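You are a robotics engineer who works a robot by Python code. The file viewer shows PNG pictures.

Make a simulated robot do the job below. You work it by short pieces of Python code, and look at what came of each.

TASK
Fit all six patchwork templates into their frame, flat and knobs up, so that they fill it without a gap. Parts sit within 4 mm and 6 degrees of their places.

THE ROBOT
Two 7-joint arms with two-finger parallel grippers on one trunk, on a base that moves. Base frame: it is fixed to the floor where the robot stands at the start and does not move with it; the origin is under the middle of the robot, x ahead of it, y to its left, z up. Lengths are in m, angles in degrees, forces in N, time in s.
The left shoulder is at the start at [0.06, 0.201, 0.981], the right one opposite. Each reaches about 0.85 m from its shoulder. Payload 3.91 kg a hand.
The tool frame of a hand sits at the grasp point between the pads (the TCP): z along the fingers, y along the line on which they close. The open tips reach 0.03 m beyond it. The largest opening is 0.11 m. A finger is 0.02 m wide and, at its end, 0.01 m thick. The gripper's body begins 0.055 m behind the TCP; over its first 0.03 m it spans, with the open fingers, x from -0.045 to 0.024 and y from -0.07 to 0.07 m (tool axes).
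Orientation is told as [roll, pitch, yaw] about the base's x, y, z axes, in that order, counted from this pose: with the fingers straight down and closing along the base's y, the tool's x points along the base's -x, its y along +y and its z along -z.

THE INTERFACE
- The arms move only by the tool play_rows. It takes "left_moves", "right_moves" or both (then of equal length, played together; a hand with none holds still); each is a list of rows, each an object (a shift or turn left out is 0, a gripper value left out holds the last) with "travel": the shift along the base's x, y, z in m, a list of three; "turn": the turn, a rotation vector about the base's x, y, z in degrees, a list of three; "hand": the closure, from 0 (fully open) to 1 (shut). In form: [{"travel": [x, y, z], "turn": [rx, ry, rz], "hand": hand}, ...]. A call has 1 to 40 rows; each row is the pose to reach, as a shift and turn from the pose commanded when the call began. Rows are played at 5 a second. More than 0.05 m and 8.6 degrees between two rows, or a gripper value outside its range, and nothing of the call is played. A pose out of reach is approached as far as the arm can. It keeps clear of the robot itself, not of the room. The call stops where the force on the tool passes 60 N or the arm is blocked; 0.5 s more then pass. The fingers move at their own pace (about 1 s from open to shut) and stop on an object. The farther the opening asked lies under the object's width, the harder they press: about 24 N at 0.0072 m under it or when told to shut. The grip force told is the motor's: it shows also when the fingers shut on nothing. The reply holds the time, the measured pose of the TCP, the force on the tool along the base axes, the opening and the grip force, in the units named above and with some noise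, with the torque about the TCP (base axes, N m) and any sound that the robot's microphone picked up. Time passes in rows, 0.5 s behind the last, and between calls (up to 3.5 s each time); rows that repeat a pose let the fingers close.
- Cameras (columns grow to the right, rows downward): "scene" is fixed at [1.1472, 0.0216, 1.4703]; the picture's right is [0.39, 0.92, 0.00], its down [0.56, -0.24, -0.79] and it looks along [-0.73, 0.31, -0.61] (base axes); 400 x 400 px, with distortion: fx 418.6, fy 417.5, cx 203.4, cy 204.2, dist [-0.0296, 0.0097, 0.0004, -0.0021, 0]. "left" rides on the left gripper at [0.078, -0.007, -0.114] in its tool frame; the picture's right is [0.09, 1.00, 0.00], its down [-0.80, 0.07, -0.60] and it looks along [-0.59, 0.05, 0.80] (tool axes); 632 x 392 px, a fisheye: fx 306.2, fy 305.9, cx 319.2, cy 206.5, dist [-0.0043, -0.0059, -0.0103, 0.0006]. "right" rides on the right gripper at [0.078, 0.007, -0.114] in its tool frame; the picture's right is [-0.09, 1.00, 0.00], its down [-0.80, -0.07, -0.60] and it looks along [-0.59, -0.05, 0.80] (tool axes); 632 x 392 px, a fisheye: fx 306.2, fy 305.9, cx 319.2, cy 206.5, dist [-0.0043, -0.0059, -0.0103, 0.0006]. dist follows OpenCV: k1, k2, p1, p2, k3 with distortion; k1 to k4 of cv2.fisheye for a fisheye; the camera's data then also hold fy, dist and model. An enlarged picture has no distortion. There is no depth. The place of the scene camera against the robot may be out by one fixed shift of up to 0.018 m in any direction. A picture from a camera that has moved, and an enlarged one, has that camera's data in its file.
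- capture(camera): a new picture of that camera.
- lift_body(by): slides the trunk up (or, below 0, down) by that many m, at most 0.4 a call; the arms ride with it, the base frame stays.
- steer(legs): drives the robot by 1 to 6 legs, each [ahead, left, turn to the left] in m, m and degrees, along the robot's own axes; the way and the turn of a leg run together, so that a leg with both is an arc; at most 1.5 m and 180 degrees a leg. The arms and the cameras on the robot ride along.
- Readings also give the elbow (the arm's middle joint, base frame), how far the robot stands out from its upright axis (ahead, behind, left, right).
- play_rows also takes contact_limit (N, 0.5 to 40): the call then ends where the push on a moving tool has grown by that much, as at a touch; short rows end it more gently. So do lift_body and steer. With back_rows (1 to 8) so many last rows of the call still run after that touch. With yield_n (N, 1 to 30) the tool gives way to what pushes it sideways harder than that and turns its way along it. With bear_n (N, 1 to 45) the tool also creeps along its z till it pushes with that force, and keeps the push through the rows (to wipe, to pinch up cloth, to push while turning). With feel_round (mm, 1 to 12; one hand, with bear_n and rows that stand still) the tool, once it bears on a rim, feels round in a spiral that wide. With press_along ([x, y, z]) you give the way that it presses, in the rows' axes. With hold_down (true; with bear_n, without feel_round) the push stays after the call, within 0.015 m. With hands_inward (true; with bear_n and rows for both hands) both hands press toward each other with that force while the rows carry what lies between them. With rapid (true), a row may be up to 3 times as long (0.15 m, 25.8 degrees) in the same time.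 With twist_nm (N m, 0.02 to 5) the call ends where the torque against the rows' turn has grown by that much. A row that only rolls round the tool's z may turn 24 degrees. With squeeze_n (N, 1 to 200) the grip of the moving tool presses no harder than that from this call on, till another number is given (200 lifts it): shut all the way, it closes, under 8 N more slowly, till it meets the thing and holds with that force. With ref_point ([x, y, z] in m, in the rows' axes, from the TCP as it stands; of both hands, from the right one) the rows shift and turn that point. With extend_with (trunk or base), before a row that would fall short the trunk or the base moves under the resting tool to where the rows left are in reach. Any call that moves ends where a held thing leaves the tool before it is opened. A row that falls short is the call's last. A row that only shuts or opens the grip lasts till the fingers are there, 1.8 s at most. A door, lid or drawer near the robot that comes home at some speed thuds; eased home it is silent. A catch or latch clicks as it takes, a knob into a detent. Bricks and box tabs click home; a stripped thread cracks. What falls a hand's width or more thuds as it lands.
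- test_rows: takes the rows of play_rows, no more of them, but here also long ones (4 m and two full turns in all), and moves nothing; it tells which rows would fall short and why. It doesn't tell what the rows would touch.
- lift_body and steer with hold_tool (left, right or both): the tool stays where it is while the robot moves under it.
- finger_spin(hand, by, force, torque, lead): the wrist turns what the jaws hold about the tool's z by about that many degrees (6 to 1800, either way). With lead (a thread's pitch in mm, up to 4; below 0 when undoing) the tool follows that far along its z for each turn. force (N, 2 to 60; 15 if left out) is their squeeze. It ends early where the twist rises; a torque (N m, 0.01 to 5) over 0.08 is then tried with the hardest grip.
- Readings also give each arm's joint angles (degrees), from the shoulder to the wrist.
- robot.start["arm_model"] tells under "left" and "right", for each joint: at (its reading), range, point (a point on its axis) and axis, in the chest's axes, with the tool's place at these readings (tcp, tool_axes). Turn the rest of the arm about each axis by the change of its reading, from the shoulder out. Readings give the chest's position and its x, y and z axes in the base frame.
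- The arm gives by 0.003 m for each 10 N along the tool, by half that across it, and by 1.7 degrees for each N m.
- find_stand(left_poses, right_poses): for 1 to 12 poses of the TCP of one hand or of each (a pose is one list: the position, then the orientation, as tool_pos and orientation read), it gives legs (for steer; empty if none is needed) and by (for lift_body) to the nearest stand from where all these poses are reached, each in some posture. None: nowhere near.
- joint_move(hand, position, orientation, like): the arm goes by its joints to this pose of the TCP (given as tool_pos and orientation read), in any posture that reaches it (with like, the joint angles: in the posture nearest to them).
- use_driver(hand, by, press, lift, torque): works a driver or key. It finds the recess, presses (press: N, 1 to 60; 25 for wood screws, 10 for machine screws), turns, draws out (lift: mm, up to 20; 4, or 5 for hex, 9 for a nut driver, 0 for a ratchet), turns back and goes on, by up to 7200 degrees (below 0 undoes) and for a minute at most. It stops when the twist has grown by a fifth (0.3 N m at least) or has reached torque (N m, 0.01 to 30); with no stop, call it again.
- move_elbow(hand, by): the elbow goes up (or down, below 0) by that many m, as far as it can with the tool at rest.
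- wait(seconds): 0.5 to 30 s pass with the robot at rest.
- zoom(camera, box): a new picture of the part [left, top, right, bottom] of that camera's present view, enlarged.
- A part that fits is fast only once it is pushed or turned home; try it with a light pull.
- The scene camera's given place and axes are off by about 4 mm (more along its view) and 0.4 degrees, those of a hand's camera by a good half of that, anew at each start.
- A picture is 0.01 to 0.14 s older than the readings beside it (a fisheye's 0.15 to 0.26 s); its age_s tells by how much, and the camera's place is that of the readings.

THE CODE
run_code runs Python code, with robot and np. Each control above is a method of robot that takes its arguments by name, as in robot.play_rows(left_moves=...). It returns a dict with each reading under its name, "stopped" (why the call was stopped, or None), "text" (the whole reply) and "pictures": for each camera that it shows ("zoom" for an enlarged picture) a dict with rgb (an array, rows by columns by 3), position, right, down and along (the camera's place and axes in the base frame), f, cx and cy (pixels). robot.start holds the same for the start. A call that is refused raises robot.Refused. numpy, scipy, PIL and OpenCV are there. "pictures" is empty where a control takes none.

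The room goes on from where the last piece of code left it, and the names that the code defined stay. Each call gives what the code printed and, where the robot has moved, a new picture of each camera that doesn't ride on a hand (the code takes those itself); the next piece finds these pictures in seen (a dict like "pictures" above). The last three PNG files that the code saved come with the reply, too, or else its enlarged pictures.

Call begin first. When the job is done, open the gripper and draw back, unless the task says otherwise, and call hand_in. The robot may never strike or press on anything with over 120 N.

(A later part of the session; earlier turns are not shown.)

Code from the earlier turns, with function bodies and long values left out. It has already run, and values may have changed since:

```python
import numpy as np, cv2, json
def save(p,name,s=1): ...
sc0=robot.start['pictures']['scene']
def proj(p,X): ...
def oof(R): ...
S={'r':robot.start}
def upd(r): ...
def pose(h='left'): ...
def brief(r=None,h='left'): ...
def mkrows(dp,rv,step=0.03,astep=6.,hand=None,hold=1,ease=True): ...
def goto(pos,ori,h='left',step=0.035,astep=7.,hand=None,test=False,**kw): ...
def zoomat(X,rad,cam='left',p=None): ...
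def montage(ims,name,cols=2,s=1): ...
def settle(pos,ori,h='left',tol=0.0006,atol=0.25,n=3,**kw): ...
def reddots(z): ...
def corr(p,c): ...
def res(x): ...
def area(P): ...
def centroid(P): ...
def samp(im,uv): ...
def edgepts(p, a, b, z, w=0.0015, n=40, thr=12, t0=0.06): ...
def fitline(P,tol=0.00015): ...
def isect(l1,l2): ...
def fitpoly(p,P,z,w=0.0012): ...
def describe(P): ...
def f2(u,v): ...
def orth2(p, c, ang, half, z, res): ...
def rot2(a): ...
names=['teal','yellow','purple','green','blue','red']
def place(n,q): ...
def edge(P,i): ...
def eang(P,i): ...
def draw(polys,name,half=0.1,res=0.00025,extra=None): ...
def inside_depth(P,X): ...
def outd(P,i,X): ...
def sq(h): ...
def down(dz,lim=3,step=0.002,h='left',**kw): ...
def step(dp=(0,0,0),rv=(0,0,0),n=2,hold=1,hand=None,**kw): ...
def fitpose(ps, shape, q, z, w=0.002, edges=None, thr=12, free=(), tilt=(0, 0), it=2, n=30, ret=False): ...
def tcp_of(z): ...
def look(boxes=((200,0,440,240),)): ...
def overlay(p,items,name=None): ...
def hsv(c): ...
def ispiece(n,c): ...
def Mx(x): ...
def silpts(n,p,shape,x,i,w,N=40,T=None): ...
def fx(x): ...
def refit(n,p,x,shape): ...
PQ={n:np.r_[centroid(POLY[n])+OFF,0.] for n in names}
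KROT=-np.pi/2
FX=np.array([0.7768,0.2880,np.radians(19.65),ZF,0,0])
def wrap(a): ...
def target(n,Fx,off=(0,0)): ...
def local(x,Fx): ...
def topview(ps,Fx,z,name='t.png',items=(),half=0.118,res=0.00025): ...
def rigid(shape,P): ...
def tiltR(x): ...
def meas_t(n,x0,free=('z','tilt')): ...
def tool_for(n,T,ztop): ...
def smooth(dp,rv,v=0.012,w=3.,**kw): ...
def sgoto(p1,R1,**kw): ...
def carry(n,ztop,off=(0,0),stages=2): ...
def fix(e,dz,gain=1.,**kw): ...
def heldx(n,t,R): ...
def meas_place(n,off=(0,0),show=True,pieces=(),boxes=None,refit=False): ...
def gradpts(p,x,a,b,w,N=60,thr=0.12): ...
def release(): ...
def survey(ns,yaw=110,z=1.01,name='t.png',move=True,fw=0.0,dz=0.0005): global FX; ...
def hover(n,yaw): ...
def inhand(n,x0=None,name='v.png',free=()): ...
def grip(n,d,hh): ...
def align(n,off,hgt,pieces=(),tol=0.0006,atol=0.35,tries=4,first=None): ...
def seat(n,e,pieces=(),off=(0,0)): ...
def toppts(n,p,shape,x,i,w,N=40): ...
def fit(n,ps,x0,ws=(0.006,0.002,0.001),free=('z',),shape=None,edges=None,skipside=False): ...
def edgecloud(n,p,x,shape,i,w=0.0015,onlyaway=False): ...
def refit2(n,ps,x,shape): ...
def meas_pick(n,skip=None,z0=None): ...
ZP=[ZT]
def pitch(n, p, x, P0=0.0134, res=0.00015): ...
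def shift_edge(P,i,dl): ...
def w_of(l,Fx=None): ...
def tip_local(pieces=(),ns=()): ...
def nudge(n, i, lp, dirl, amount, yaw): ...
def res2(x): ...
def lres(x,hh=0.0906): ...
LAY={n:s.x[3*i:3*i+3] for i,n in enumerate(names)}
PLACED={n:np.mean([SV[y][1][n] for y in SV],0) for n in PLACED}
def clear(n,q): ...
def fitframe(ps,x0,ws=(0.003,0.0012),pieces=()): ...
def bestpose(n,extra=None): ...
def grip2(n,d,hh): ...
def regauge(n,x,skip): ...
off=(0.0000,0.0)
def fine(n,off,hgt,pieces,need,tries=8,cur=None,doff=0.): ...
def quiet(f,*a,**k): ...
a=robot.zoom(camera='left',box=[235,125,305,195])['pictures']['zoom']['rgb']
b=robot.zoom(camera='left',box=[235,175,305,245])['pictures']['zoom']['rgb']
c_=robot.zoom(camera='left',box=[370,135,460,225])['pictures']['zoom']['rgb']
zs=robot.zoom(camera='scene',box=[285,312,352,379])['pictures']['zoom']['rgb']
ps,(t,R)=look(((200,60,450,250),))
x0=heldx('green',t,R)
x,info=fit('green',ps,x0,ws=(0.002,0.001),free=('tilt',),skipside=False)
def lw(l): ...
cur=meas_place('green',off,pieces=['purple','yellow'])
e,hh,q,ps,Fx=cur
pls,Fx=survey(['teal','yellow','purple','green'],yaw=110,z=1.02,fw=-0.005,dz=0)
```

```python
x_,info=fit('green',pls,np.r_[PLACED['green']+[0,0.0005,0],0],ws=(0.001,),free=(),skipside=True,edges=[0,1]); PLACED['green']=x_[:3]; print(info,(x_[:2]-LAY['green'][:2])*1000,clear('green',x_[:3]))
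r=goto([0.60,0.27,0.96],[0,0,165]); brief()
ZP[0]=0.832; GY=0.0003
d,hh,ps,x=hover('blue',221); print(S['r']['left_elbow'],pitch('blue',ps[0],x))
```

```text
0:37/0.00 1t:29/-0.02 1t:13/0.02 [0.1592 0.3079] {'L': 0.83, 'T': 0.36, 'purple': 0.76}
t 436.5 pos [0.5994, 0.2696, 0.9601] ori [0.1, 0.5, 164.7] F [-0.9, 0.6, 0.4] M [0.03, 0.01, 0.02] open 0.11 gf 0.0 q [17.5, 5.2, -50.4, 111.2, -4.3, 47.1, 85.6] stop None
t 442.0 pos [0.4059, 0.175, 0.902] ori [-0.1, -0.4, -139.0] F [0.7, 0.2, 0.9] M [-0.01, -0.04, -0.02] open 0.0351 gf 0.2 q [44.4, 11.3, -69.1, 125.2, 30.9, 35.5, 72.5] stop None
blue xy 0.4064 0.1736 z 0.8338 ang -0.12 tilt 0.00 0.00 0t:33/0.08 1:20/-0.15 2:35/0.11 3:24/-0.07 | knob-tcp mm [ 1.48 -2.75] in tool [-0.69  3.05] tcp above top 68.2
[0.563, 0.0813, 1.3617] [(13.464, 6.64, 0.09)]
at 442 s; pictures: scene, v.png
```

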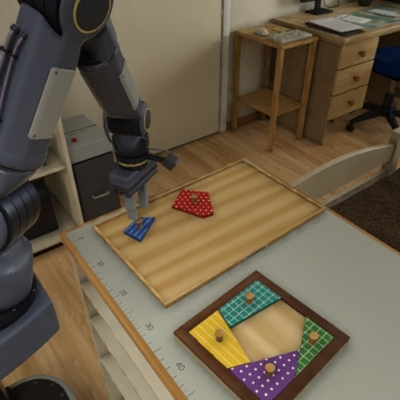

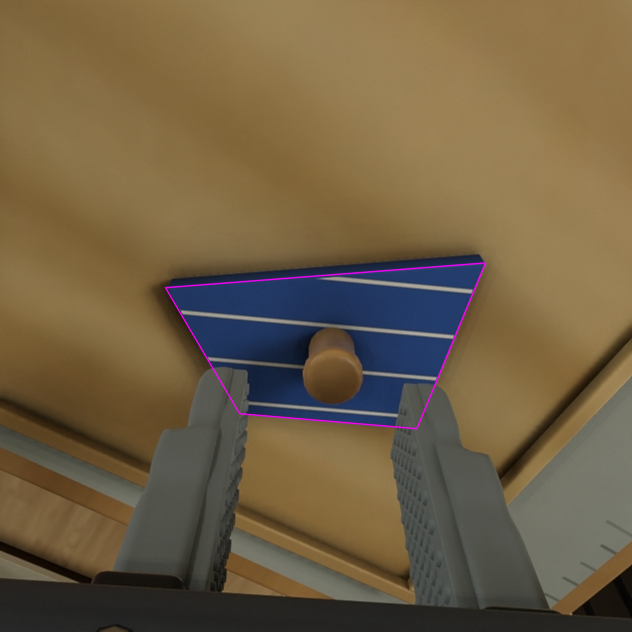

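```python
okb=grip2('blue',d,hh)
if okb:
    d,hh,ps,x=meas_pick('blue'); regauge('blue',x,True)
    r=smooth([0,0,0.045],[0,0,0],v=0.008); brief()
    regauge('blue',None,True)
    off=(0.005,0.0005)
    if carry('blue',0.878,off,stages=4):
        r=smooth([0,0,-0.026],[0,0,0],v=0.006); brief()
        cur=meas_place('blue',off,pieces=['teal','green','purple'])
```

```text
blue xy 0.4057 0.1730 z 0.8310 ang -0.01 tilt 0.00 0.00 0t:30/0.05 1:28/-0.07 2:22/0.12 3:24/-0.05 | knob-tcp mm [-1.33  0.02] in tool [-0.99 -0.89] tcp above top 43.3
blue xy 0.4068 0.1718 z 0.8324 ang -0.13 tilt 0.00 0.00 0t:29/0.06 1:23/-0.10 2:22/0.10 3:27/-0.03 | knob-tcp mm [ 0.   -0.63] in tool [-0.41  0.48] tcp above top 35.7
t 448.2 pos [0.4077, 0.1722, 0.8654] ori [-0.1, -0.4, -138.9] F [-0.1, -0.5, 2.2] M [-0.01, 0.04, 0.03] open 0.0241 gf 0.1 q [57.3, 18.8, -57.0, 126.5, 45.9, 31.5, 59.3] stop stopped in row 9 (left hand): the force on the tool changed by as much as was asked; the commanded pose now lies on the row's line, as far along as the tool got
blue xy 0.4061 0.1725 z 0.8327 ang -0.26 tilt 0.00 0.00 0t:18/0.06 1:24/-0.05 2:21/0.08 3:24/-0.03 | knob-tcp mm [0.47 0.82] in tool [ 0.9  -0.31] tcp above top 30.7
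t 449.9 pos [0.4071, 0.1726, 0.8647] ori [-0.1, -0.5, -138.9] F [-1.3, 0.4, 2.0] M [0.04, -0.01, -0.04] open 0.014 gf 24.2 q [57.2, 18.8, -57.0, 126.4, 45.8, 31.5, 59.4] stop None
blue xy 0.4077 0.1730 z 0.8323 ang -0.21 tilt 0.00 0.00 0t:27/0.04 1:31/-0.05 2:12/0.15 3:27/-0.02 | knob-tcp mm [0.61 0.71] in tool [ 0.92 -0.14] tcp above top 30.5
gauge xy 0.4076 0.1730 z 0.8322 ang -0.24 tilt 0.00 0.00 0t:25/0.05 1:32/-0.05 2:12/0.15 3:24/-0.03 [ 0.99 -0.14 30.53] [(13.454, 6.59, -0.03)]
t 452.0 pos [0.4064, 0.1712, 0.909] ori [-0.1, -0.4, -138.9] F [0.6, -0.2, -0.3] M [-0.02, 0.0, -0.03] open 0.014 gf 24.1 q [40.1, 8.5, -72.6, 125.8, 26.2, 35.4, 76.4] stop None
gauge xy 0.4068 0.1726 z 0.8784 ang -0.25 tilt 0.03 -0.01 1:32/0.00 2:13/0.01 3:25/-0.01 [ 0.9  -0.17 30.81] [(13.465, 6.64, -0.24)]
tool target [0.7578 0.3458 0.9088] [  0.0137  -0.4855 110.2886]
t 455.1 pos [0.4932, 0.2151, 0.9069] ori [0.2, -0.4, -166.6] F [0.1, -0.5, 0.0] M [-0.01, -0.01, 0.0] open 0.014 gf 24.2 q [22.1, 8.2, -69.1, 124.0, 13.1, 33.7, 79.8] stop None
held blue xy 0.4937 0.2139 z 0.8768 ang -27.72 tilt -0.03 -0.04 0t:30/0.08 1:32/0.04 2:13/0.08 3:28/0.04 rel [ 0.99 -0.12 30.81] dang 0.16
t 458.2 pos [0.5837, 0.2594, 0.9106] ori [-0.4, -0.1, 165.8] F [0.0, -0.1, -0.1] M [-0.02, -0.01, -0.01] open 0.014 gf 23.6 q [16.9, 14.2, -58.9, 116.4, 10.6, 36.7, 71.1] stop None
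held blue xy 0.5837 0.2586 z 0.8808 ang -55.53 tilt 0.41 -0.40 0t:20/0.03 1:32/0.01 2:12/0.02 3:27/0.01 rel [ 0.91 -0.13 30.81] dang 0.01
t 461.5 pos [0.6698, 0.3016, 0.909] ori [0.2, -0.5, 138.0] F [-0.8, 0.4, -0.5] M [0.02, -0.02, 0.02] open 0.014 gf 24.1 q [18.1, 23.1, -47.7, 103.7, 9.8, 42.5, 56.7] stop None
held blue xy 0.6701 0.3027 z 0.8783 ang -83.62 tilt 0.00 0.17 0t:15/-0.00 1:27/0.02 3:3/0.15 rel [ 0.81 -0.25 30.81] dang -0.1
t 464.7 pos [0.7586, 0.3447, 0.9094] ori [0.1, -0.7, 110.3] F [0.1, -0.1, -0.4] M [-0.02, 0.02, 0.0] open 0.014 gf 23.6 q [21.4, 32.2, -37.6, 86.7, 8.1, 50.4, 40.0] stop None
t 466.5 pos [0.7579, 0.3465, 0.8825] ori [0.1, -0.6, 110.3] F [-0.4, -0.8, -0.9] M [-0.03, -0.02, -0.02] open 0.014 gf 24.3 q [23.3, 35.0, -36.4, 87.2, 9.6, 47.0, 38.9] stop None
 held xy 0.7582 0.3460 z 0.8519 ang -111.10 tilt 0.20 0.17 slip [-0.02 -0.05  0.27] 0t:19/0.02 1:11/-0.08 3:14/-0.01 0t:19/0.02 1:22/-0.02 2:12/0.25 3:25/0.01 0t:5/0.00 1:16/-0.01 0t:5/0.08 3:21/-0.01
 frame xy 0.7770 0.2878 z 0.8369 ang 19.46 tilt 0.00 0.00 te1:6/0.00 gr1:7/-0.05 pu2:13/0.00 o2:24/0.01 te1:6/-0.00 te2:16/0.05 gr0:18/-0.08 gr1:5/-0.05 o1:33/-0.09 o2:18/0.08 gr0:26/-0.06 gr1:18/0.00 pu1:25/0.03 pu2:11/0.01 o2:15/0.11 o3:40/-0.04 te0:24/0.26 te1:12/0.06 te2:23/0.07 te3:30/-0.02
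 => err mm [0.71 0.36] deg 0.05 top over frame top 15.0 clear {'L': 5.95, 'teal': 2.44, 'green': 3.87}
at 467 s; pictures: scene, v.png, t.png
```

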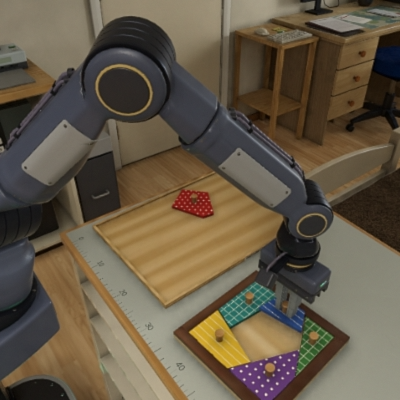

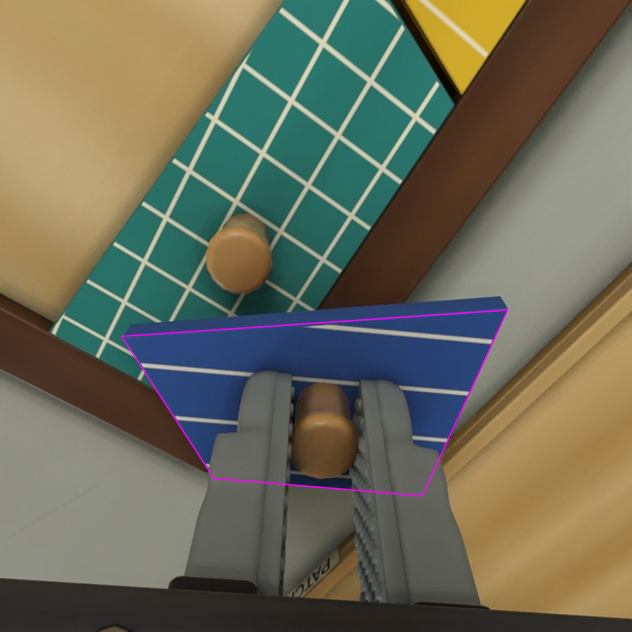

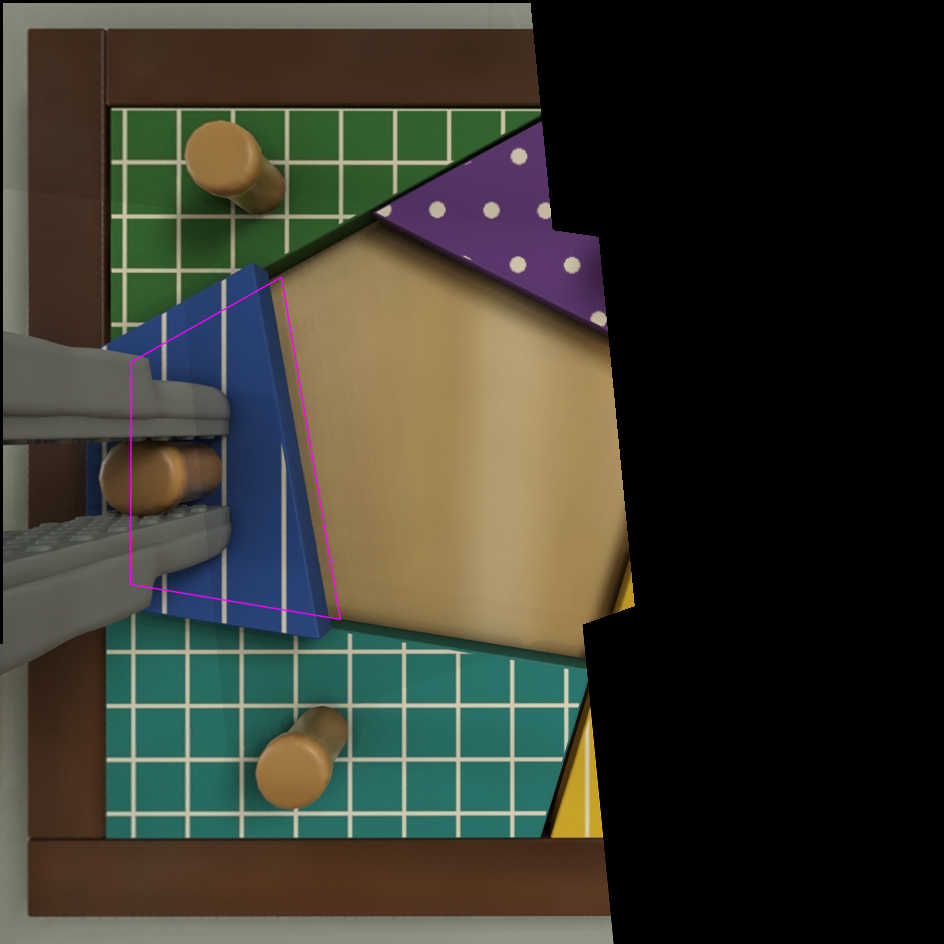

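```python
PB=['teal','green','purple']
e,hh,q,ps,Fx=cur
r=fix(e,-(hh-0.0025),contact_limit=2.5); cur=meas_place('blue',(-0.0005,-0.0005),pieces=PB); e,hh,q,ps,Fx=cur
if not r['stopped'] and hh<0.005:
    r=step(np.r_[e[:2]*0.8,0],[0,0,np.degrees(e[2])*0.8],n=6,contact_limit=2); brief()
    cur=meas_place('blue',(-0.0005,-0.0005),pieces=PB); e,hh,q,ps,Fx=cur
    if np.linalg.norm(e[:2])>0.0006:
        r=step(np.r_[e[:2]*0.9,0],n=3,contact_limit=2); brief(); cur=meas_place('blue',(-0.0005,-0.0005),pieces=PB)
    r=down(0.006,3,0.001); brief(); cur=meas_place('blue',(-0.0005,-0.0005),pieces=PB); e,hh,q,ps,Fx=cur
```

```text
t 468.8 pos [0.7592, 0.3455, 0.8698] ori [0.1, -0.6, 110.3] F [-0.2, -0.9, -0.6] M [-0.03, 0.01, -0.01] open 0.014 gf 24.5 q [24.3, 36.6, -35.6, 87.2, 10.4, 45.5, 38.5] stop None
 held xy 0.7575 0.3457 z 0.8383 ang -111.08 tilt 0.10 0.24 slip [-0.04 -0.06  0.27] 0t:31/0.03 1:15/-0.06 3:16/-0.00 0t:24/0.02 1:34/0.02 2:12/0.25 3:27/0.02 0t:5/-0.01 1:22/0.01 0t:5/0.06 3:23/-0.02
 frame xy 0.7744 0.2860 z 0.8368 ang 19.46 tilt 0.00 0.00 te1:10/0.00 gr1:6/-0.10 pu2:13/-0.00 o2:22/-0.04 te1:15/-0.12 te2:15/0.07 gr0:18/-0.12 gr1:8/-0.10 o1:33/-0.17 o2:19/-0.02 gr0:26/-0.09 gr1:20/-0.06 pu1:24/0.11 pu2:10/-0.01 o2:16/0.12 o3:40/-0.02 te0:22/0.22 te1:23/0.09 te2:25/0.10 te3:30/0.00
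 => err mm [-4.04  3.64] deg 0.03 top over frame top 1.6 clear {'L': 5.15, 'teal': 4.68, 'green': 1.37}
t 470.4 pos [0.7543, 0.349, 0.8705] ori [0.1, -0.6, 110.3] F [0.3, -0.8, -0.5] M [0.01, -0.03, -0.02] open 0.014 gf 23.4 q [25.0, 36.4, -35.6, 87.0, 10.5, 45.7, 37.8] stop None
 held xy 0.7550 0.3487 z 0.8386 ang -111.18 tilt 0.07 0.11 slip [ 0.02 -0.05  0.26] 0t:30/0.01 1:15/-0.09 3:14/-0.04 0t:24/-0.00 1:33/-0.03 2:12/0.26 3:25/-0.01 0t:5/-0.02 1:21/-0.05 0t:5/0.05 3:20/-0.09
 frame xy 0.7765 0.2871 z 0.8361 ang 19.43 tilt 0.00 0.00 te1:7/-0.07 gr1:6/-0.08 pu2:9/0.02 o2:23/-0.04 te1:10/-1.53 te2:15/0.03 gr0:16/-0.09 gr1:7/-0.09 o1:32/-0.06 o2:19/0.04 gr0:28/-0.06 gr1:20/-0.05 pu1:22/0.09 pu2:9/0.02 o2:15/0.01 o3:39/-0.04 te0:14/0.21 te1:14/-0.05 te2:24/0.04 te3:30/0.01
 => err mm [0.71 1.74] deg 0.1 top over frame top 2.5 clear {'L': 1.73, 'teal': 0.3, 'green': 3.15}
t 471.4 pos [0.7553, 0.3494, 0.8699] ori [0.1, -0.6, 110.3] F [0.2, 0.8, -0.3] M [0.0, -0.01, 0.03] open 0.014 gf 23.7 q [25.0, 36.6, -35.5, 86.7, 10.5, 45.8, 37.9] stop None
 held xy 0.7553 0.3487 z 0.8378 ang -111.18 tilt 0.12 0.11 slip [-0.06 -0.06  0.26] 0t:31/0.04 1:15/-0.04 3:17/0.02 0t:24/0.03 1:35/0.04 2:12/0.24 3:30/0.03 0t:5/-0.01 1:23/0.01 0t:5/0.09 3:24/-0.01
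 frame xy 0.7764 0.2861 z 0.8363 ang 19.40 tilt 0.00 0.00 te1:7/-0.02 gr1:7/-0.06 pu2:9/-0.00 o2:24/0.00 te1:10/-0.27 te2:15/0.07 gr0:16/-0.10 gr1:7/-0.05 o1:32/-0.03 o2:20/0.07 gr0:29/-0.07 gr1:20/-0.02 pu1:21/0.05 pu2:9/0.01 o2:16/0.02 o3:38/-0.05 te0:15/0.20 te1:12/0.03 te2:24/0.06 te3:30/-0.02
 => err mm [0.32 0.77] deg 0.07 top over frame top 1.4 clear {'L': 0.97, 'teal': 0.88, 'green': 2.15}
t 472.8 pos [0.7565, 0.3513, 0.8675] ori [0.1, -0.6, 110.3] F [-0.4, 0.1, -0.6] M [0.0, -0.02, 0.02] open 0.014 gf 24.0 q [25.2, 36.9, -35.4, 86.4, 10.6, 45.7, 37.9] stop stopped in row 5 (left hand): the force on the tool changed by as much as was asked; the commanded pose now lies on the row's line, as far along as the tool got
 held xy 0.7562 0.3509 z 0.8385 ang -111.14 tilt 0.29 0.18 slip [-0.05 -0.06  0.25] 0t:29/0.04 1:15/-0.05 3:16/0.01 0t:24/0.03 1:34/0.02 2:12/0.24 3:30/0.02 0t:5/-0.00 1:23/0.00 0t:5/0.08 3:24/-0.00
 frame xy 0.7763 0.2877 z 0.8383 ang 19.40 tilt 0.00 0.00 te1:11/0.05 gr1:8/0.00 pu2:10/-0.05 o2:21/0.05 te1:13/-0.13 te2:15/0.06 gr0:17/-0.11 gr1:8/-0.00 o1:32/-0.05 o2:19/0.13 gr0:28/-0.08 gr1:20/0.04 pu1:21/-0.03 pu2:9/-0.05 o2:16/0.13 o3:38/-0.05 te0:15/0.29 te1:19/0.10 te2:26/0.06 te3:30/-0.04
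 => err mm [-0.68  0.14] deg 0.03 top over frame top 0.2 clear {'L': 0.72, 'teal': 2.0, 'green': 0.98}
at 473 s; pictures: scene, t.png
```

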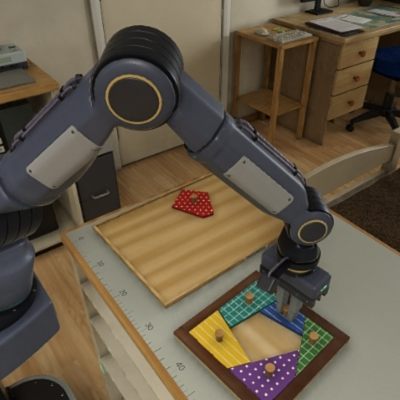

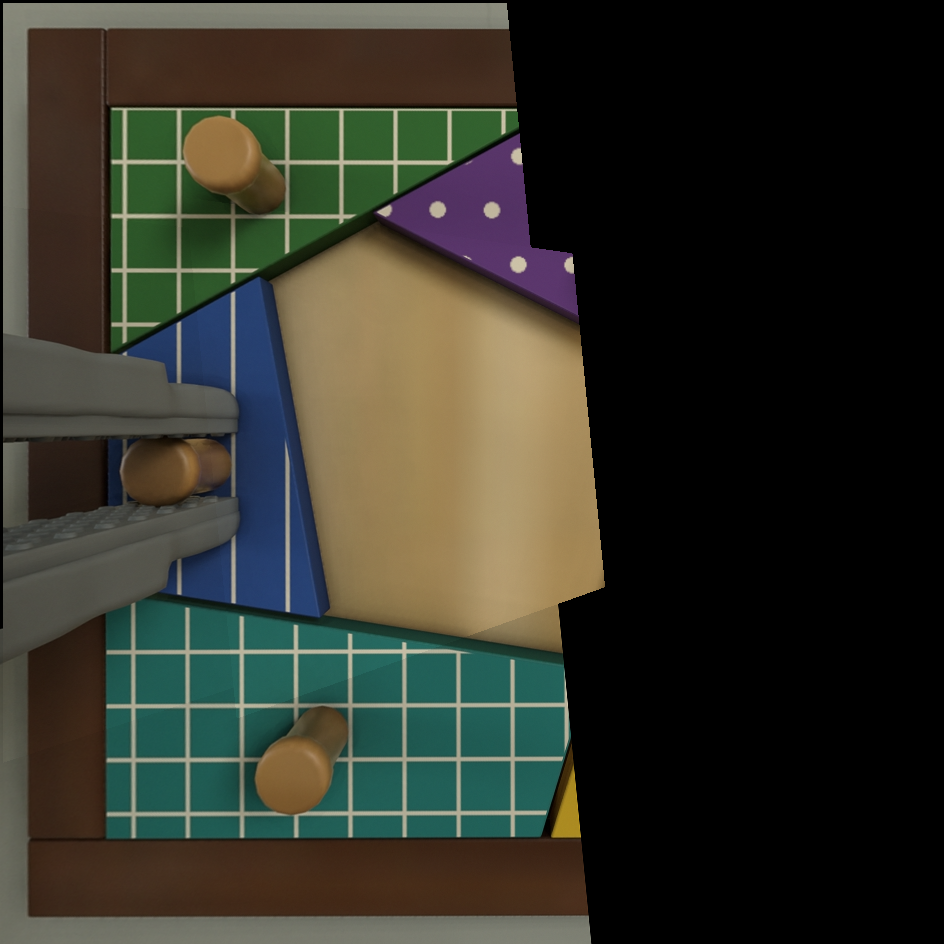

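```python
Pg=PLACED['green'].copy()
def survey2(ns,**k):
    pls,Fx=quiet(survey,[n for n in ns if n!='green'],dz=0,**k)
    x_,info=fit('green',pls,np.r_[Pg,0],ws=(0.002,0.001),free=(),skipside=True,edges=[0,1]); PLACED['green']=q=x_[:3]
    print('green off mm',np.round((q[:2]-LAY['green'][:2])*1000,2),'deg',round(np.degrees(wrap(q[2]-LAY['green'][2])),2),info,clear('green',q))
    return pls,Fx
release(); r=step([0,0,0.03],n=3,hand=0.0)
pls,Fx=survey2(['teal','yellow','purple','green','blue'],yaw=110,z=1.02,fw=-0.005)
print(bestpose('red'))
```

```text
t 474.4 pos [0.7569, 0.3512, 0.8675] ori [0.2, -0.6, 110.3] F [0.1, -0.6, 0.5] M [-0.03, 0.0, -0.02] open 0.0294 gf 0.3 q [25.1, 36.9, -35.4, 86.4, 10.6, 45.8, 38.0] stop None
t 476.0 pos [0.7549, 0.3508, 0.8991] ori [0.2, -0.6, 110.3] F [0.5, -0.8, 0.2] M [0.01, -0.01, 0.01] open 0.0294 gf 0.0 q [23.0, 33.5, -36.9, 86.1, 8.9, 49.5, 39.1] stop None
frame xy 0.7767 0.2874 z 0.8348 ang 19.53 tilt -0.07 0.11 1:23/0.07 2:35/-0.06 1:39/-0.00 2:31/-0.01 3:40/0.11 0:36/-0.06 3:36/-0.05
teal off mm [-0.94 -0.7 ] deg 0.14 1t:30/-0.09 2:36/0.07 3:35/-0.02 0t:21/0.21 1t:13/0.07 3:13/-0.17
yellow off mm [ 0.62 -0.83] deg -0.04 0:39/-0.01 1:15/0.01 3:7/-0.04 1:9/-0.02 2:6/0.02 0:23/-0.03 1:36/-0.01 2:35/-0.04 3:40/0.01
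purple off mm [ 0.31 -0.02] deg -0.48 1:34/0.00 2t:15/0.08 0:39/0.02 1:37/0.03 2t:35/-0.01 3:40/0.01 2t:4/0.11 3:5/0.07
blue off mm [-0.05  0.37] deg 0.12 0t:24/0.22 1:32/-0.01 2:38/0.09 0t:17/0.31 2:30/0.11 3:36/0.02
teal {'L': -0.28, 'B': -0.02, 'yellow': 2.65, 'blue': 2.36}
yellow {'R': 0.14, 'B': -0.02, 'teal': 2.65, 'purple': 1.27}
purple {'R': 0.12, 'T': 0.6, 'yellow': 1.27, 'green': 0.76}
blue {'L': 0.9, 'teal': 2.36, 'green': 0.7}
green off mm [0.15 0.26] deg -0.12 0:36/-0.00 1t:29/-0.01 1t:13/0.01 {'L': 0.84, 'T': 0.42, 'purple': 0.74, 'blue': 0.66}
(array([ 0.4465, -0.3299, -0.1838]), {'teal': 1.41, 'yellow': 1.51, 'purple': 1.38, 'green': 1.69, 'blue': 1.44})
at 480 s; pictures: scene, t.png
```

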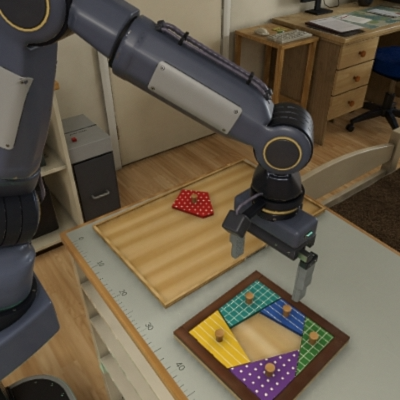

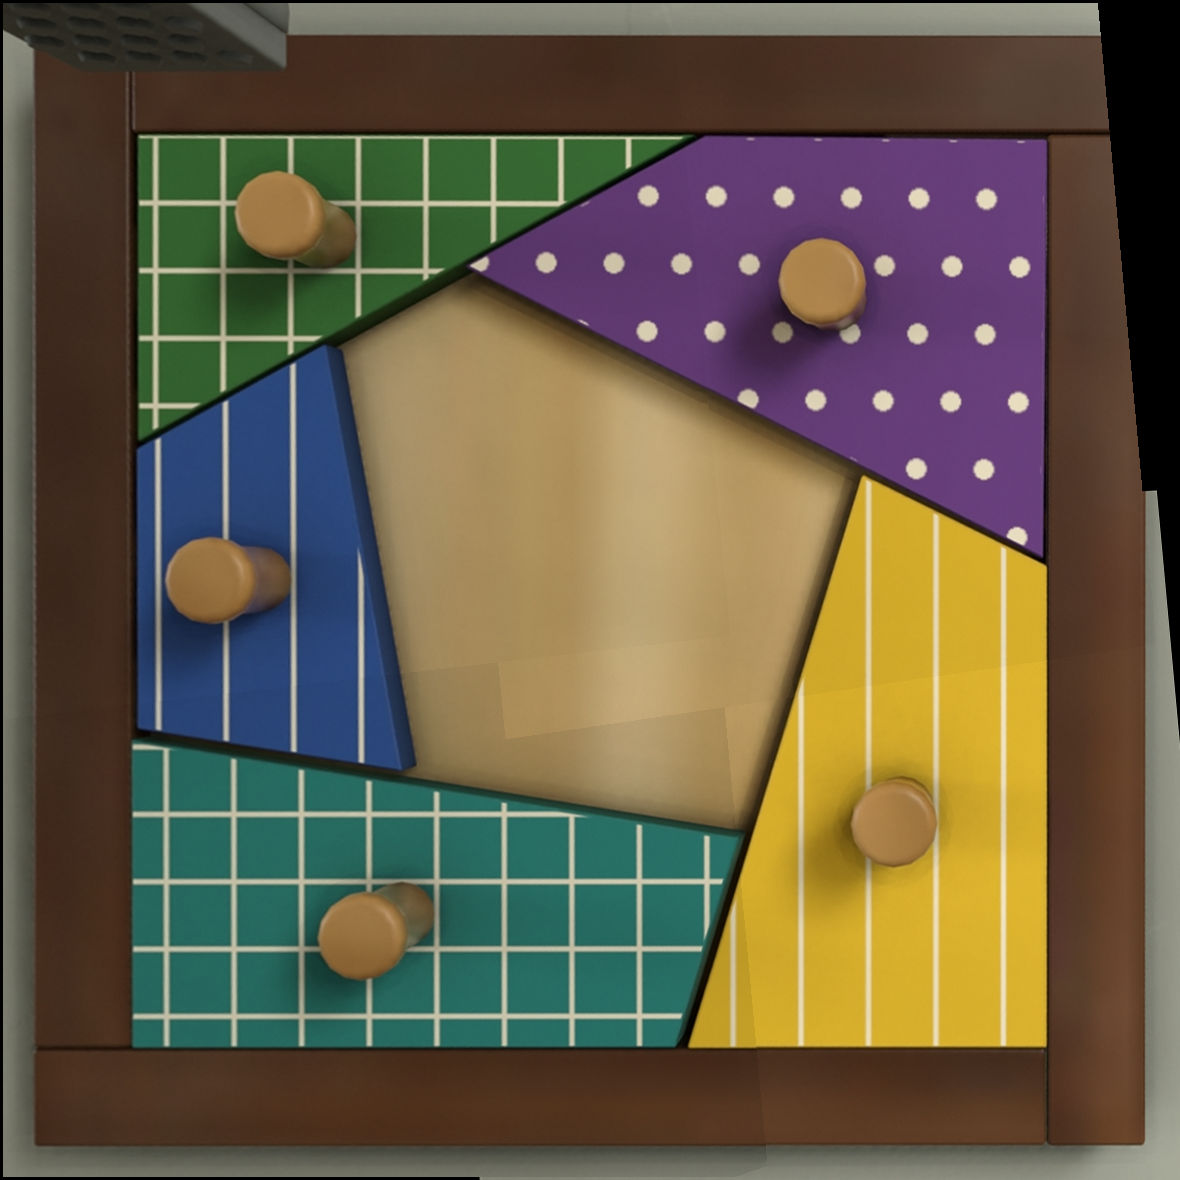

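```python
PQ['red']=np.r_[0.3680,0.3255,0.]
d,hh,ps,x=hover('red',66); print(S['r']['left_elbow'],pitch('red',ps[0],x))
okr=np.linalg.norm(d)<0.007 and grip2('red',d,hh)
if okr:
    d,hh,ps,x=meas_pick('red'); regauge('red',x,True)
    r=smooth([0,0,0.046],[0,0,0],v=0.008); brief()
    regauge('red',None,True)
```

```text
t 484.6 pos [0.3678, 0.3249, 0.8976] ori [0.2, -0.2, 66.2] F [-1.0, 0.2, 0.3] M [0.03, 0.01, -0.01] open 0.0353 gf 0.1 q [71.6, 25.7, -40.8, 93.3, 29.5, 49.9, -70.7] stop None
red xy 0.3680 0.3260 z 0.8296 ang 0.14 tilt 0.00 0.00 0:20/0.04 1:22/0.05 2:26/-0.10 3t:34/0.09 4t:20/-0.21 | knob-tcp mm [0.61 2.11] in tool [-2.18  0.3 ] tcp above top 68.1
[0.5424, 0.1597, 1.3044] [(0.0, 0.0, 0.0), (13.5, 6.74, -0.18)]
red xy 0.3679 0.3277 z 0.8321 ang 0.09 tilt 0.00 0.00 0:34/-0.01 1:14/0.12 2:27/-0.06 3t:34/0.05 4t:8/-0.29 | knob-tcp mm [0.7  0.05] in tool [-0.33 -0.62] tcp above top 41.1
red xy 0.3682 0.3261 z 0.8323 ang 0.09 tilt 0.00 0.00 0:34/-0.00 1:14/0.11 2:29/-0.05 3t:35/0.06 4t:9/-0.29 | knob-tcp mm [-0.3 -0.8] in tool [ 0.85 -0.05] tcp above top 34.2
t 490.3 pos [0.3679, 0.3269, 0.8649] ori [0.2, -0.1, 66.3] F [-1.0, 0.0, 1.7] M [0.01, -0.04, 0.0] open 0.0244 gf 0.1 q [74.0, 30.1, -38.0, 93.1, 32.8, 46.4, -72.8] stop stopped in row 7 (left hand): the force on the tool changed by as much as was asked; the commanded pose now lies on the row's line, as far along as the tool got
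red xy 0.3672 0.3266 z 0.8332 ang -0.04 tilt 0.00 0.00 0:34/-0.01 1:14/0.13 2:28/-0.04 3t:35/0.05 4t:4/-0.26 | knob-tcp mm [ 1.06 -0.6 ] in tool [ 0.11 -1.21] tcp above top 30.7
t 492.1 pos [0.3684, 0.3264, 0.8651] ori [0.2, -0.1, 66.3] F [-0.4, 0.4, -0.2] M [0.03, 0.0, -0.04] open 0.0143 gf 24.1 q [73.9, 30.0, -38.0, 93.2, 32.7, 46.3, -72.7] stop None
red xy 0.3668 0.3268 z 0.8333 ang 0.21 tilt 0.00 0.00 0:34/-0.00 1:13/0.12 2:34/-0.04 3t:35/0.08 4t:11/-0.26 | knob-tcp mm [0.11 0.08] in tool [-0.12 -0.07] tcp above top 30.8
gauge xy 0.3668 0.3268 z 0.8333 ang 0.22 tilt 0.00 0.00 0:34/0.01 1:13/0.11 2:36/-0.03 3t:33/0.07 4t:10/-0.25 [-0.11 -0.08 30.78] [(13.49, 3.14, 0.12), (13.518, 6.7, -0.17)]
t 494.3 pos [0.3679, 0.3274, 0.9109] ori [0.1, -0.1, 66.3] F [1.4, 0.6, -0.8] M [0.0, 0.02, -0.01] open 0.0143 gf 23.8 q [71.1, 24.4, -41.0, 92.5, 27.8, 51.6, -69.2] stop None
gauge xy 0.3680 0.3273 z 0.8792 ang 0.17 tilt -0.04 0.03 0:34/-0.02 1:13/0.07 2:34/-0.01 3t:34/0.02 [-0.19 -0.08 30.83] [(0.0, 0.0, 0.0), (13.521, 6.7, -0.12)]
at 494 s; pictures: scene, v.png
```

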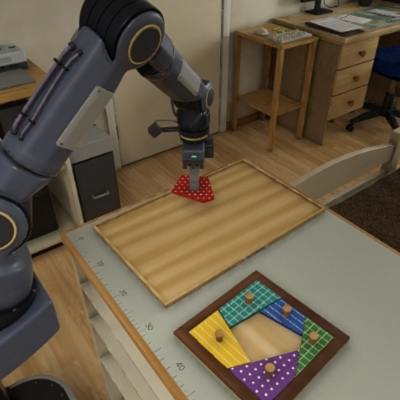

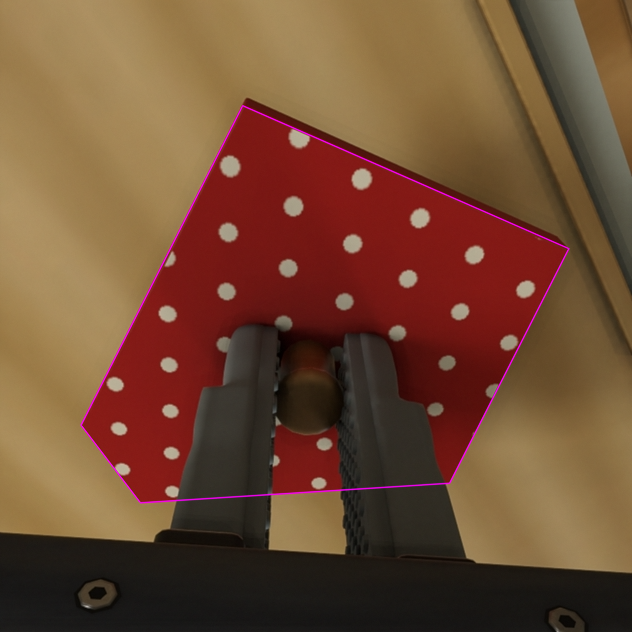

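```python
off=(0.00045,-0.0003); PR=['teal','yellow','purple','green','blue']
if carry('red',0.879,off,stages=4):
    r=smooth([0,0,-0.024],[0,0,0],v=0.006); brief()
    ok,cur=quiet(fine,'red',off,0.0098,PR,0.85,doff=np.radians(-0.18)); print(ok)
```

```text
tool target [0.7814 0.2907 0.9098] [  0.0741  -0.0997 109.8358]
t 497.2 pos [0.4719, 0.3174, 0.9104] ori [0.4, -0.1, 76.5] F [-0.5, 0.0, 0.1] M [0.02, -0.03, -0.03] open 0.0143 gf 24.0 q [50.6, 19.2, -45.4, 102.3, 20.0, 44.8, -41.5] stop None
held red xy 0.4706 0.3178 z 0.8801 ang 10.65 tilt 0.11 0.25 0:35/0.02 1:13/0.14 2:34/0.00 3t:34/0.06 rel [-0.13 -0.08 30.83] dang -0.01
t 500.1 pos [0.5732, 0.3083, 0.9096] ori [-0.3, -0.2, 88.0] F [-0.2, -0.1, -0.5] M [0.03, 0.01, -0.04] open 0.0143 gf 23.8 q [31.0, 19.1, -49.2, 106.0, 14.8, 42.0, -11.7] stop None
held red xy 0.5735 0.3082 z 0.8777 ang 22.13 tilt 0.06 -0.21 0:3/0.04 1:12/0.13 2:34/0.02 3t:34/0.03 4t:7/0.20 rel [-0.13 -0.09 30.83] dang -0.09
t 504.0 pos [0.6784, 0.3001, 0.9107] ori [0.1, 0.1, 99.1] F [-0.2, -0.2, -1.0] M [0.0, -0.03, 0.0] open 0.0143 gf 24.2 q [12.9, 25.2, -53.8, 103.5, 15.1, 43.7, 14.8] stop None
held red xy 0.6788 0.2999 z 0.8795 ang 33.19 tilt 0.01 -0.10 0:25/0.10 1:14/0.16 2:27/0.13 3t:33/0.06 4t:13/0.27 rel [-0.09 -0.2  30.83] dang -0.03
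t 506.9 pos [0.7821, 0.2906, 0.9094] ori [0.4, -0.3, 110.1] F [-0.1, 0.0, 0.1] M [-0.02, 0.02, 0.0] open 0.0143 gf 23.8 q [2.7, 34.8, -54.5, 95.5, 18.9, 47.9, 37.1] stop None
t 508.4 pos [0.783, 0.2924, 0.8862] ori [0.4, -0.3, 110.1] F [-0.3, -0.4, -0.1] M [0.02, 0.02, -0.02] open 0.0143 gf 24.6 q [5.7, 37.3, -52.1, 95.7, 20.9, 45.1, 35.5] stop None
 => err mm [-0.14  0.44] deg -0.19 top over frame top 19.1 clear {'teal': 1.77, 'yellow': 0.79, 'purple': 0.89, 'green': 2.04, 'blue': 1.93}
 held xy 0.7811 0.2914 z 0.8457 ang 43.68 tilt 0.01 0.41 slip [ 0.09  0.06 -0.1 ] 2:12/0.06 3t:28/-0.02 4t:24/0.11 0:31/-0.01 1:13/0.24 2:20/0.15 3t:29/-0.01 4t:33/0.09 0:34/-0.03 1:3/0.25 4t:21/0.11 2:27/0.10 3t:12/-0.03
 frame xy 0.7758 0.2876 z 0.8369 ang 19.42 tilt 0.00 0.00 ye0:25/0.06 ye1:18/0.00 ye3:11/-0.09 pu2:23/-0.08 pu3:19/-0.09 ye1:12/-0.00 pu2:18/-0.07 bl1:4/-0.20 o1:44/-0.12 pu0:25/0.06 pu1:28/0.06 pu2:11/-0.12 gr1:12/-0.00 o3:49/-0.01 te0:9/0.14 te3:25/0.00 ye1:16/0.04 ye2:28/0.17
 => err mm [-0.23  0.3 ] deg 0.3 top over frame top 8.8 clear {'teal': 1.54, 'yellow': 1.21, 'purple': 1.18, 'green': 1.7, 'blue': 1.75}
True
at 510 s; pictures: scene, v.png, t.png
```

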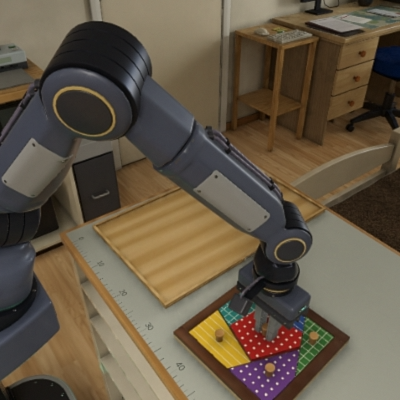

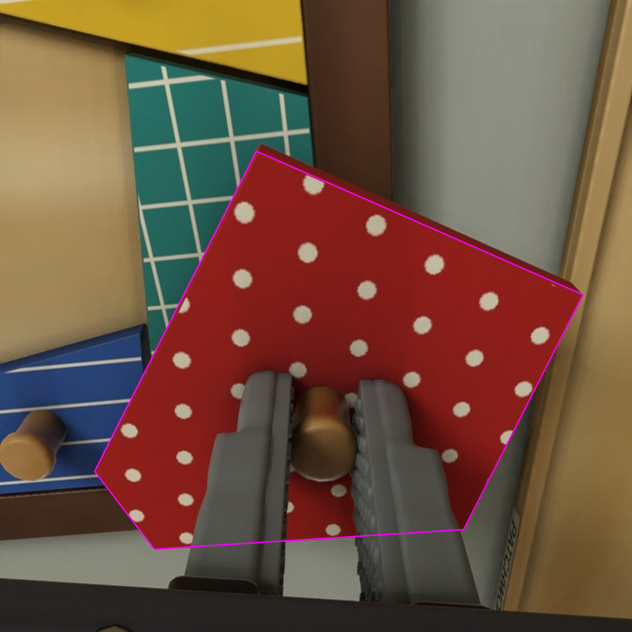

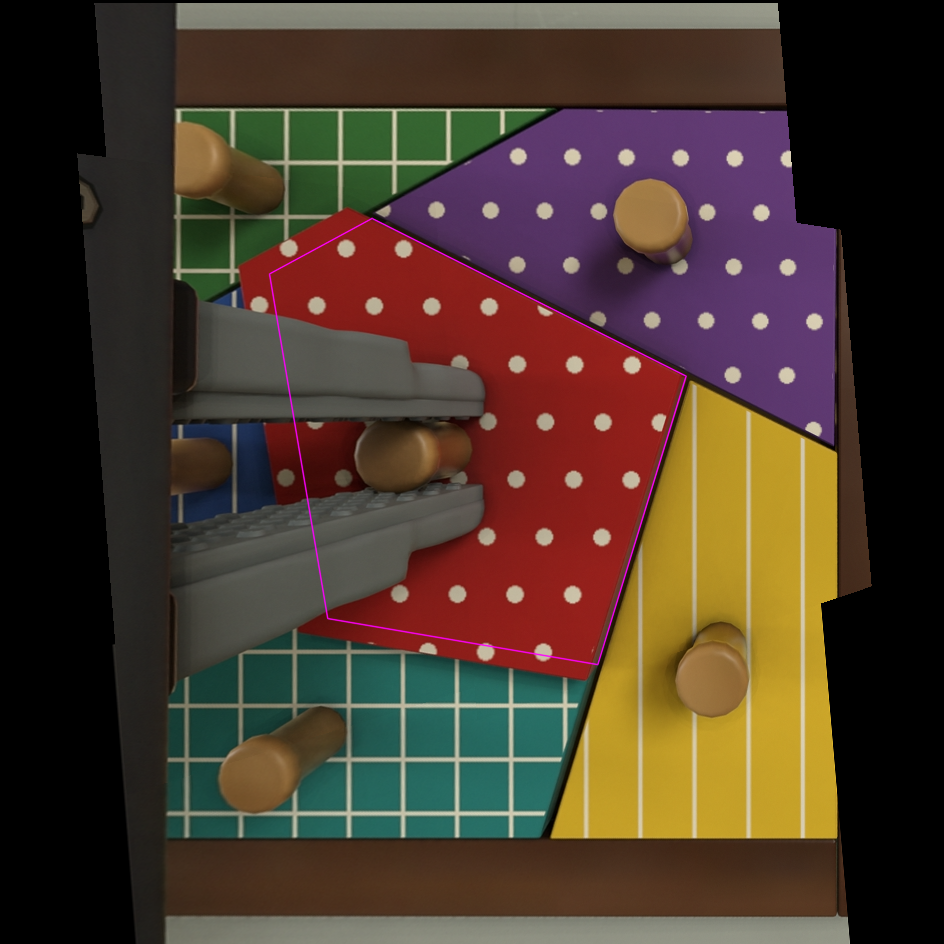

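```python
r=down(0.013,3,0.001); brief(); cur=meas_place('red',off,pieces=PR); e,hh,q,ps,Fx=cur
```

```text
t 512.6 pos [0.7821, 0.2912, 0.8676] ori [0.3, -0.4, 109.5] F [-0.4, 0.2, 0.1] M [0.05, -0.01, -0.04] open 0.0143 gf 24.4 q [7.6, 39.1, -50.2, 96.0, 22.1, 42.8, 34.2] stop stopped in row 11 (left hand): the force on the tool changed by as much as was asked; the commanded pose now lies on the row's line, as far along as the tool got
 held xy 0.7806 0.2933 z 0.8361 ang 43.69 tilt 0.07 0.31 slip [ 0.13 -0.07  0.05] 2:15/0.03 3t:34/0.15 4t:24/-0.08 0:36/0.16 1:14/0.22 2:28/0.03 3t:31/0.17 4t:33/-0.08 0:35/0.21 1:3/0.32 4t:21/-0.01 2:36/0.01 3t:16/0.10
 frame xy 0.7756 0.2899 z 0.8360 ang 19.45 tilt 0.00 0.00 te1:5/-0.06 ye0:25/0.03 ye1:17/0.01 ye3:10/-0.08 pu2:23/0.01 pu3:15/-0.04 te1:11/-0.10 ye1:15/-0.01 pu2:18/0.02 gr1:5/0.01 bl1:5/-0.16 o1:41/-0.05 pu0:25/0.08 pu1:27/0.10 pu2:12/-0.02 gr1:15/-0.01 bl1:6/-0.09 o3:47/-0.06 te0:18/0.17 te1:12/-0.02 te3:23/-0.05 ye1:17/0.05 ye2:29/0.17
 => err mm [0.09 0.74] deg 0.31 top over frame top 0.1 clear {'teal': 1.14, 'yellow': 0.78, 'purple': 1.45, 'green': 2.23, 'blue': 1.97}
at 513 s; pictures: scene, t.png
```

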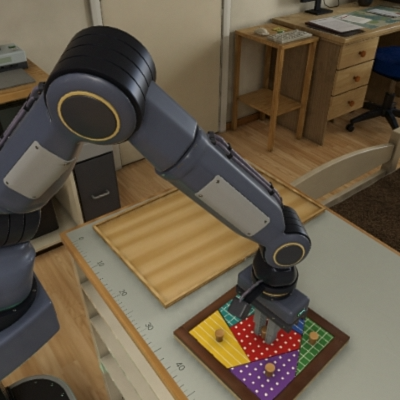

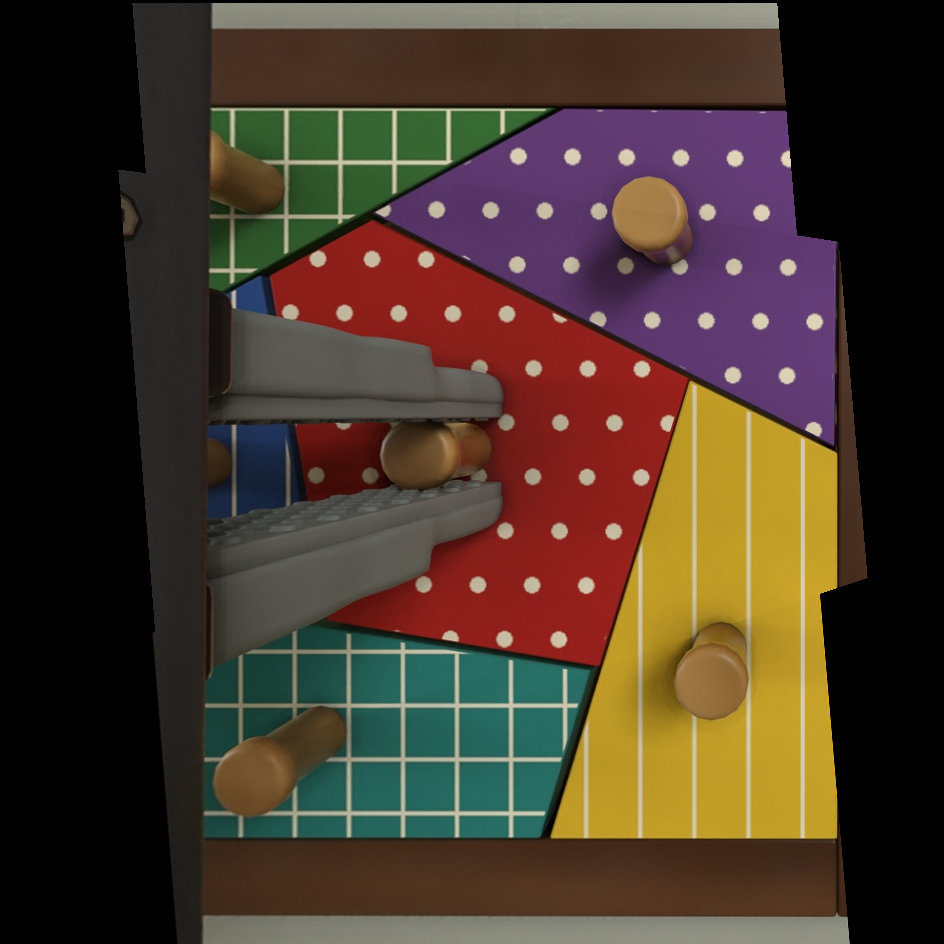

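```python
release(); r=step([0,0,0.03],n=3,hand=0.0)
pls,Fx=survey2(names,yaw=110,z=1.02,fw=-0.005)
for n in names:
    x_,info=fit(n,pls,np.r_[PLACED[n],0],ws=(0.001,),free=('z',) if n!='green' else (),skipside=True,edges=[0,1] if n=='green' else None); print(n,'top z mm',round(x_[3]*1000,1))
r=goto([0.50,0.22,1.08],[0,0,110]); brief()
zs=robot.zoom(camera='scene',box=[168,214,354,400])['pictures']['zoom']; save(zs,'s.png',2.5)
print('frame corners now',np.round(proj(sc0,np.c_[sq(0.111)@rot2(Fx[2]).T+Fx[:2],np.full(4,0.83)]),1))
```

```text
t 514.1 pos [0.7817, 0.2913, 0.8678] ori [0.4, -0.4, 109.5] F [0.2, 0.1, -0.1] M [-0.02, 0.01, 0.03] open 0.0282 gf 0.2 q [7.6, 39.1, -50.2, 96.0, 22.1, 42.9, 34.2] stop None
t 515.7 pos [0.7824, 0.2923, 0.8985] ori [0.4, -0.4, 109.6] F [0.0, 0.6, -0.6] M [0.01, 0.0, -0.01] open 0.0282 gf 0.0 q [4.3, 35.9, -53.0, 95.5, 19.4, 46.7, 36.3] stop None
frame xy 0.7770 0.2882 z 0.8355 ang 19.47 tilt -0.10 0.07 1:22/0.06 2:36/-0.01 1:39/-0.00 2:29/-0.05 3:40/0.02 0:35/-0.04 3:35/-0.00
teal off mm [-0.94 -0.65] deg 0.15 1t:30/-0.05 2:34/0.05 3:35/-0.04 0t:12/0.23 1t:13/0.00 3:12/-0.04
yellow off mm [ 0.62 -0.85] deg -0.03 0:37/-0.08 1:15/0.02 3:8/-0.07 1:9/0.03 2:6/-0.12 0:21/0.03 1:35/-0.04 2:35/-0.04 3:40/0.02
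purple off mm [ 0.21 -0.03] deg -0.48 1:35/0.01 2t:15/-0.01 0:39/0.02 1:38/0.05 2t:35/0.08 3:40/0.03 2t:3/0.02 3:4/0.14
blue off mm [-0.11  0.41] deg 0.14 0t:24/0.22 1:34/-0.01 2:38/0.12 0t:16/0.42 2:29/0.05 3:35/0.04
red off mm [ 0.81 -0.5 ] deg -0.13 0:35/0.09 1:31/0.07 4:23/0.01 3t:21/0.41 4:37/-0.09 1:22/0.07 2:38/-0.02 2:33/-0.04 3t:28/0.39
teal {'L': -0.28, 'B': 0.02, 'yellow': 2.68, 'blue': 2.35, 'red': 1.29}
yellow {'R': 0.14, 'B': -0.05, 'teal': 2.68, 'purple': 1.24, 'red': 1.08}
purple {'R': 0.23, 'T': 0.61, 'yellow': 1.24, 'green': 0.7, 'red': 1.28}
blue {'L': 0.83, 'teal': 2.35, 'green': 0.58, 'red': 1.85}
red {'teal': 1.29, 'yellow': 1.08, 'purple': 1.28, 'green': 2.04, 'blue': 1.85}
green off mm [0.14 0.31] deg -0.12 0:36/-0.00 1t:29/-0.01 1t:13/-0.01 {'L': 0.83, 'T': 0.37, 'purple': 0.75, 'blue': 0.63, 'red': 2.09}
teal top z mm 0.1
yellow top z mm -0.2
purple top z mm 0.4
green top z mm 0.0
blue top z mm 1.5
red top z mm 0.5
t 522.6 pos [0.5022, 0.2197, 1.0807] ori [0.0, -0.2, 110.1] F [0.1, -0.4, -0.2] M [0.01, 0.01, -0.02] open 0.1101 gf 0.1 q [-4.7, -40.1, -45.8, 109.4, -43.5, 87.0, 56.4] stop None
frame corners now [[172.3 333. ]
 [266.3 426. ]
 [348.6 339.2]
 [255.6 271.5]]
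at 523 s; pictures: scene, t.png, s.png
```

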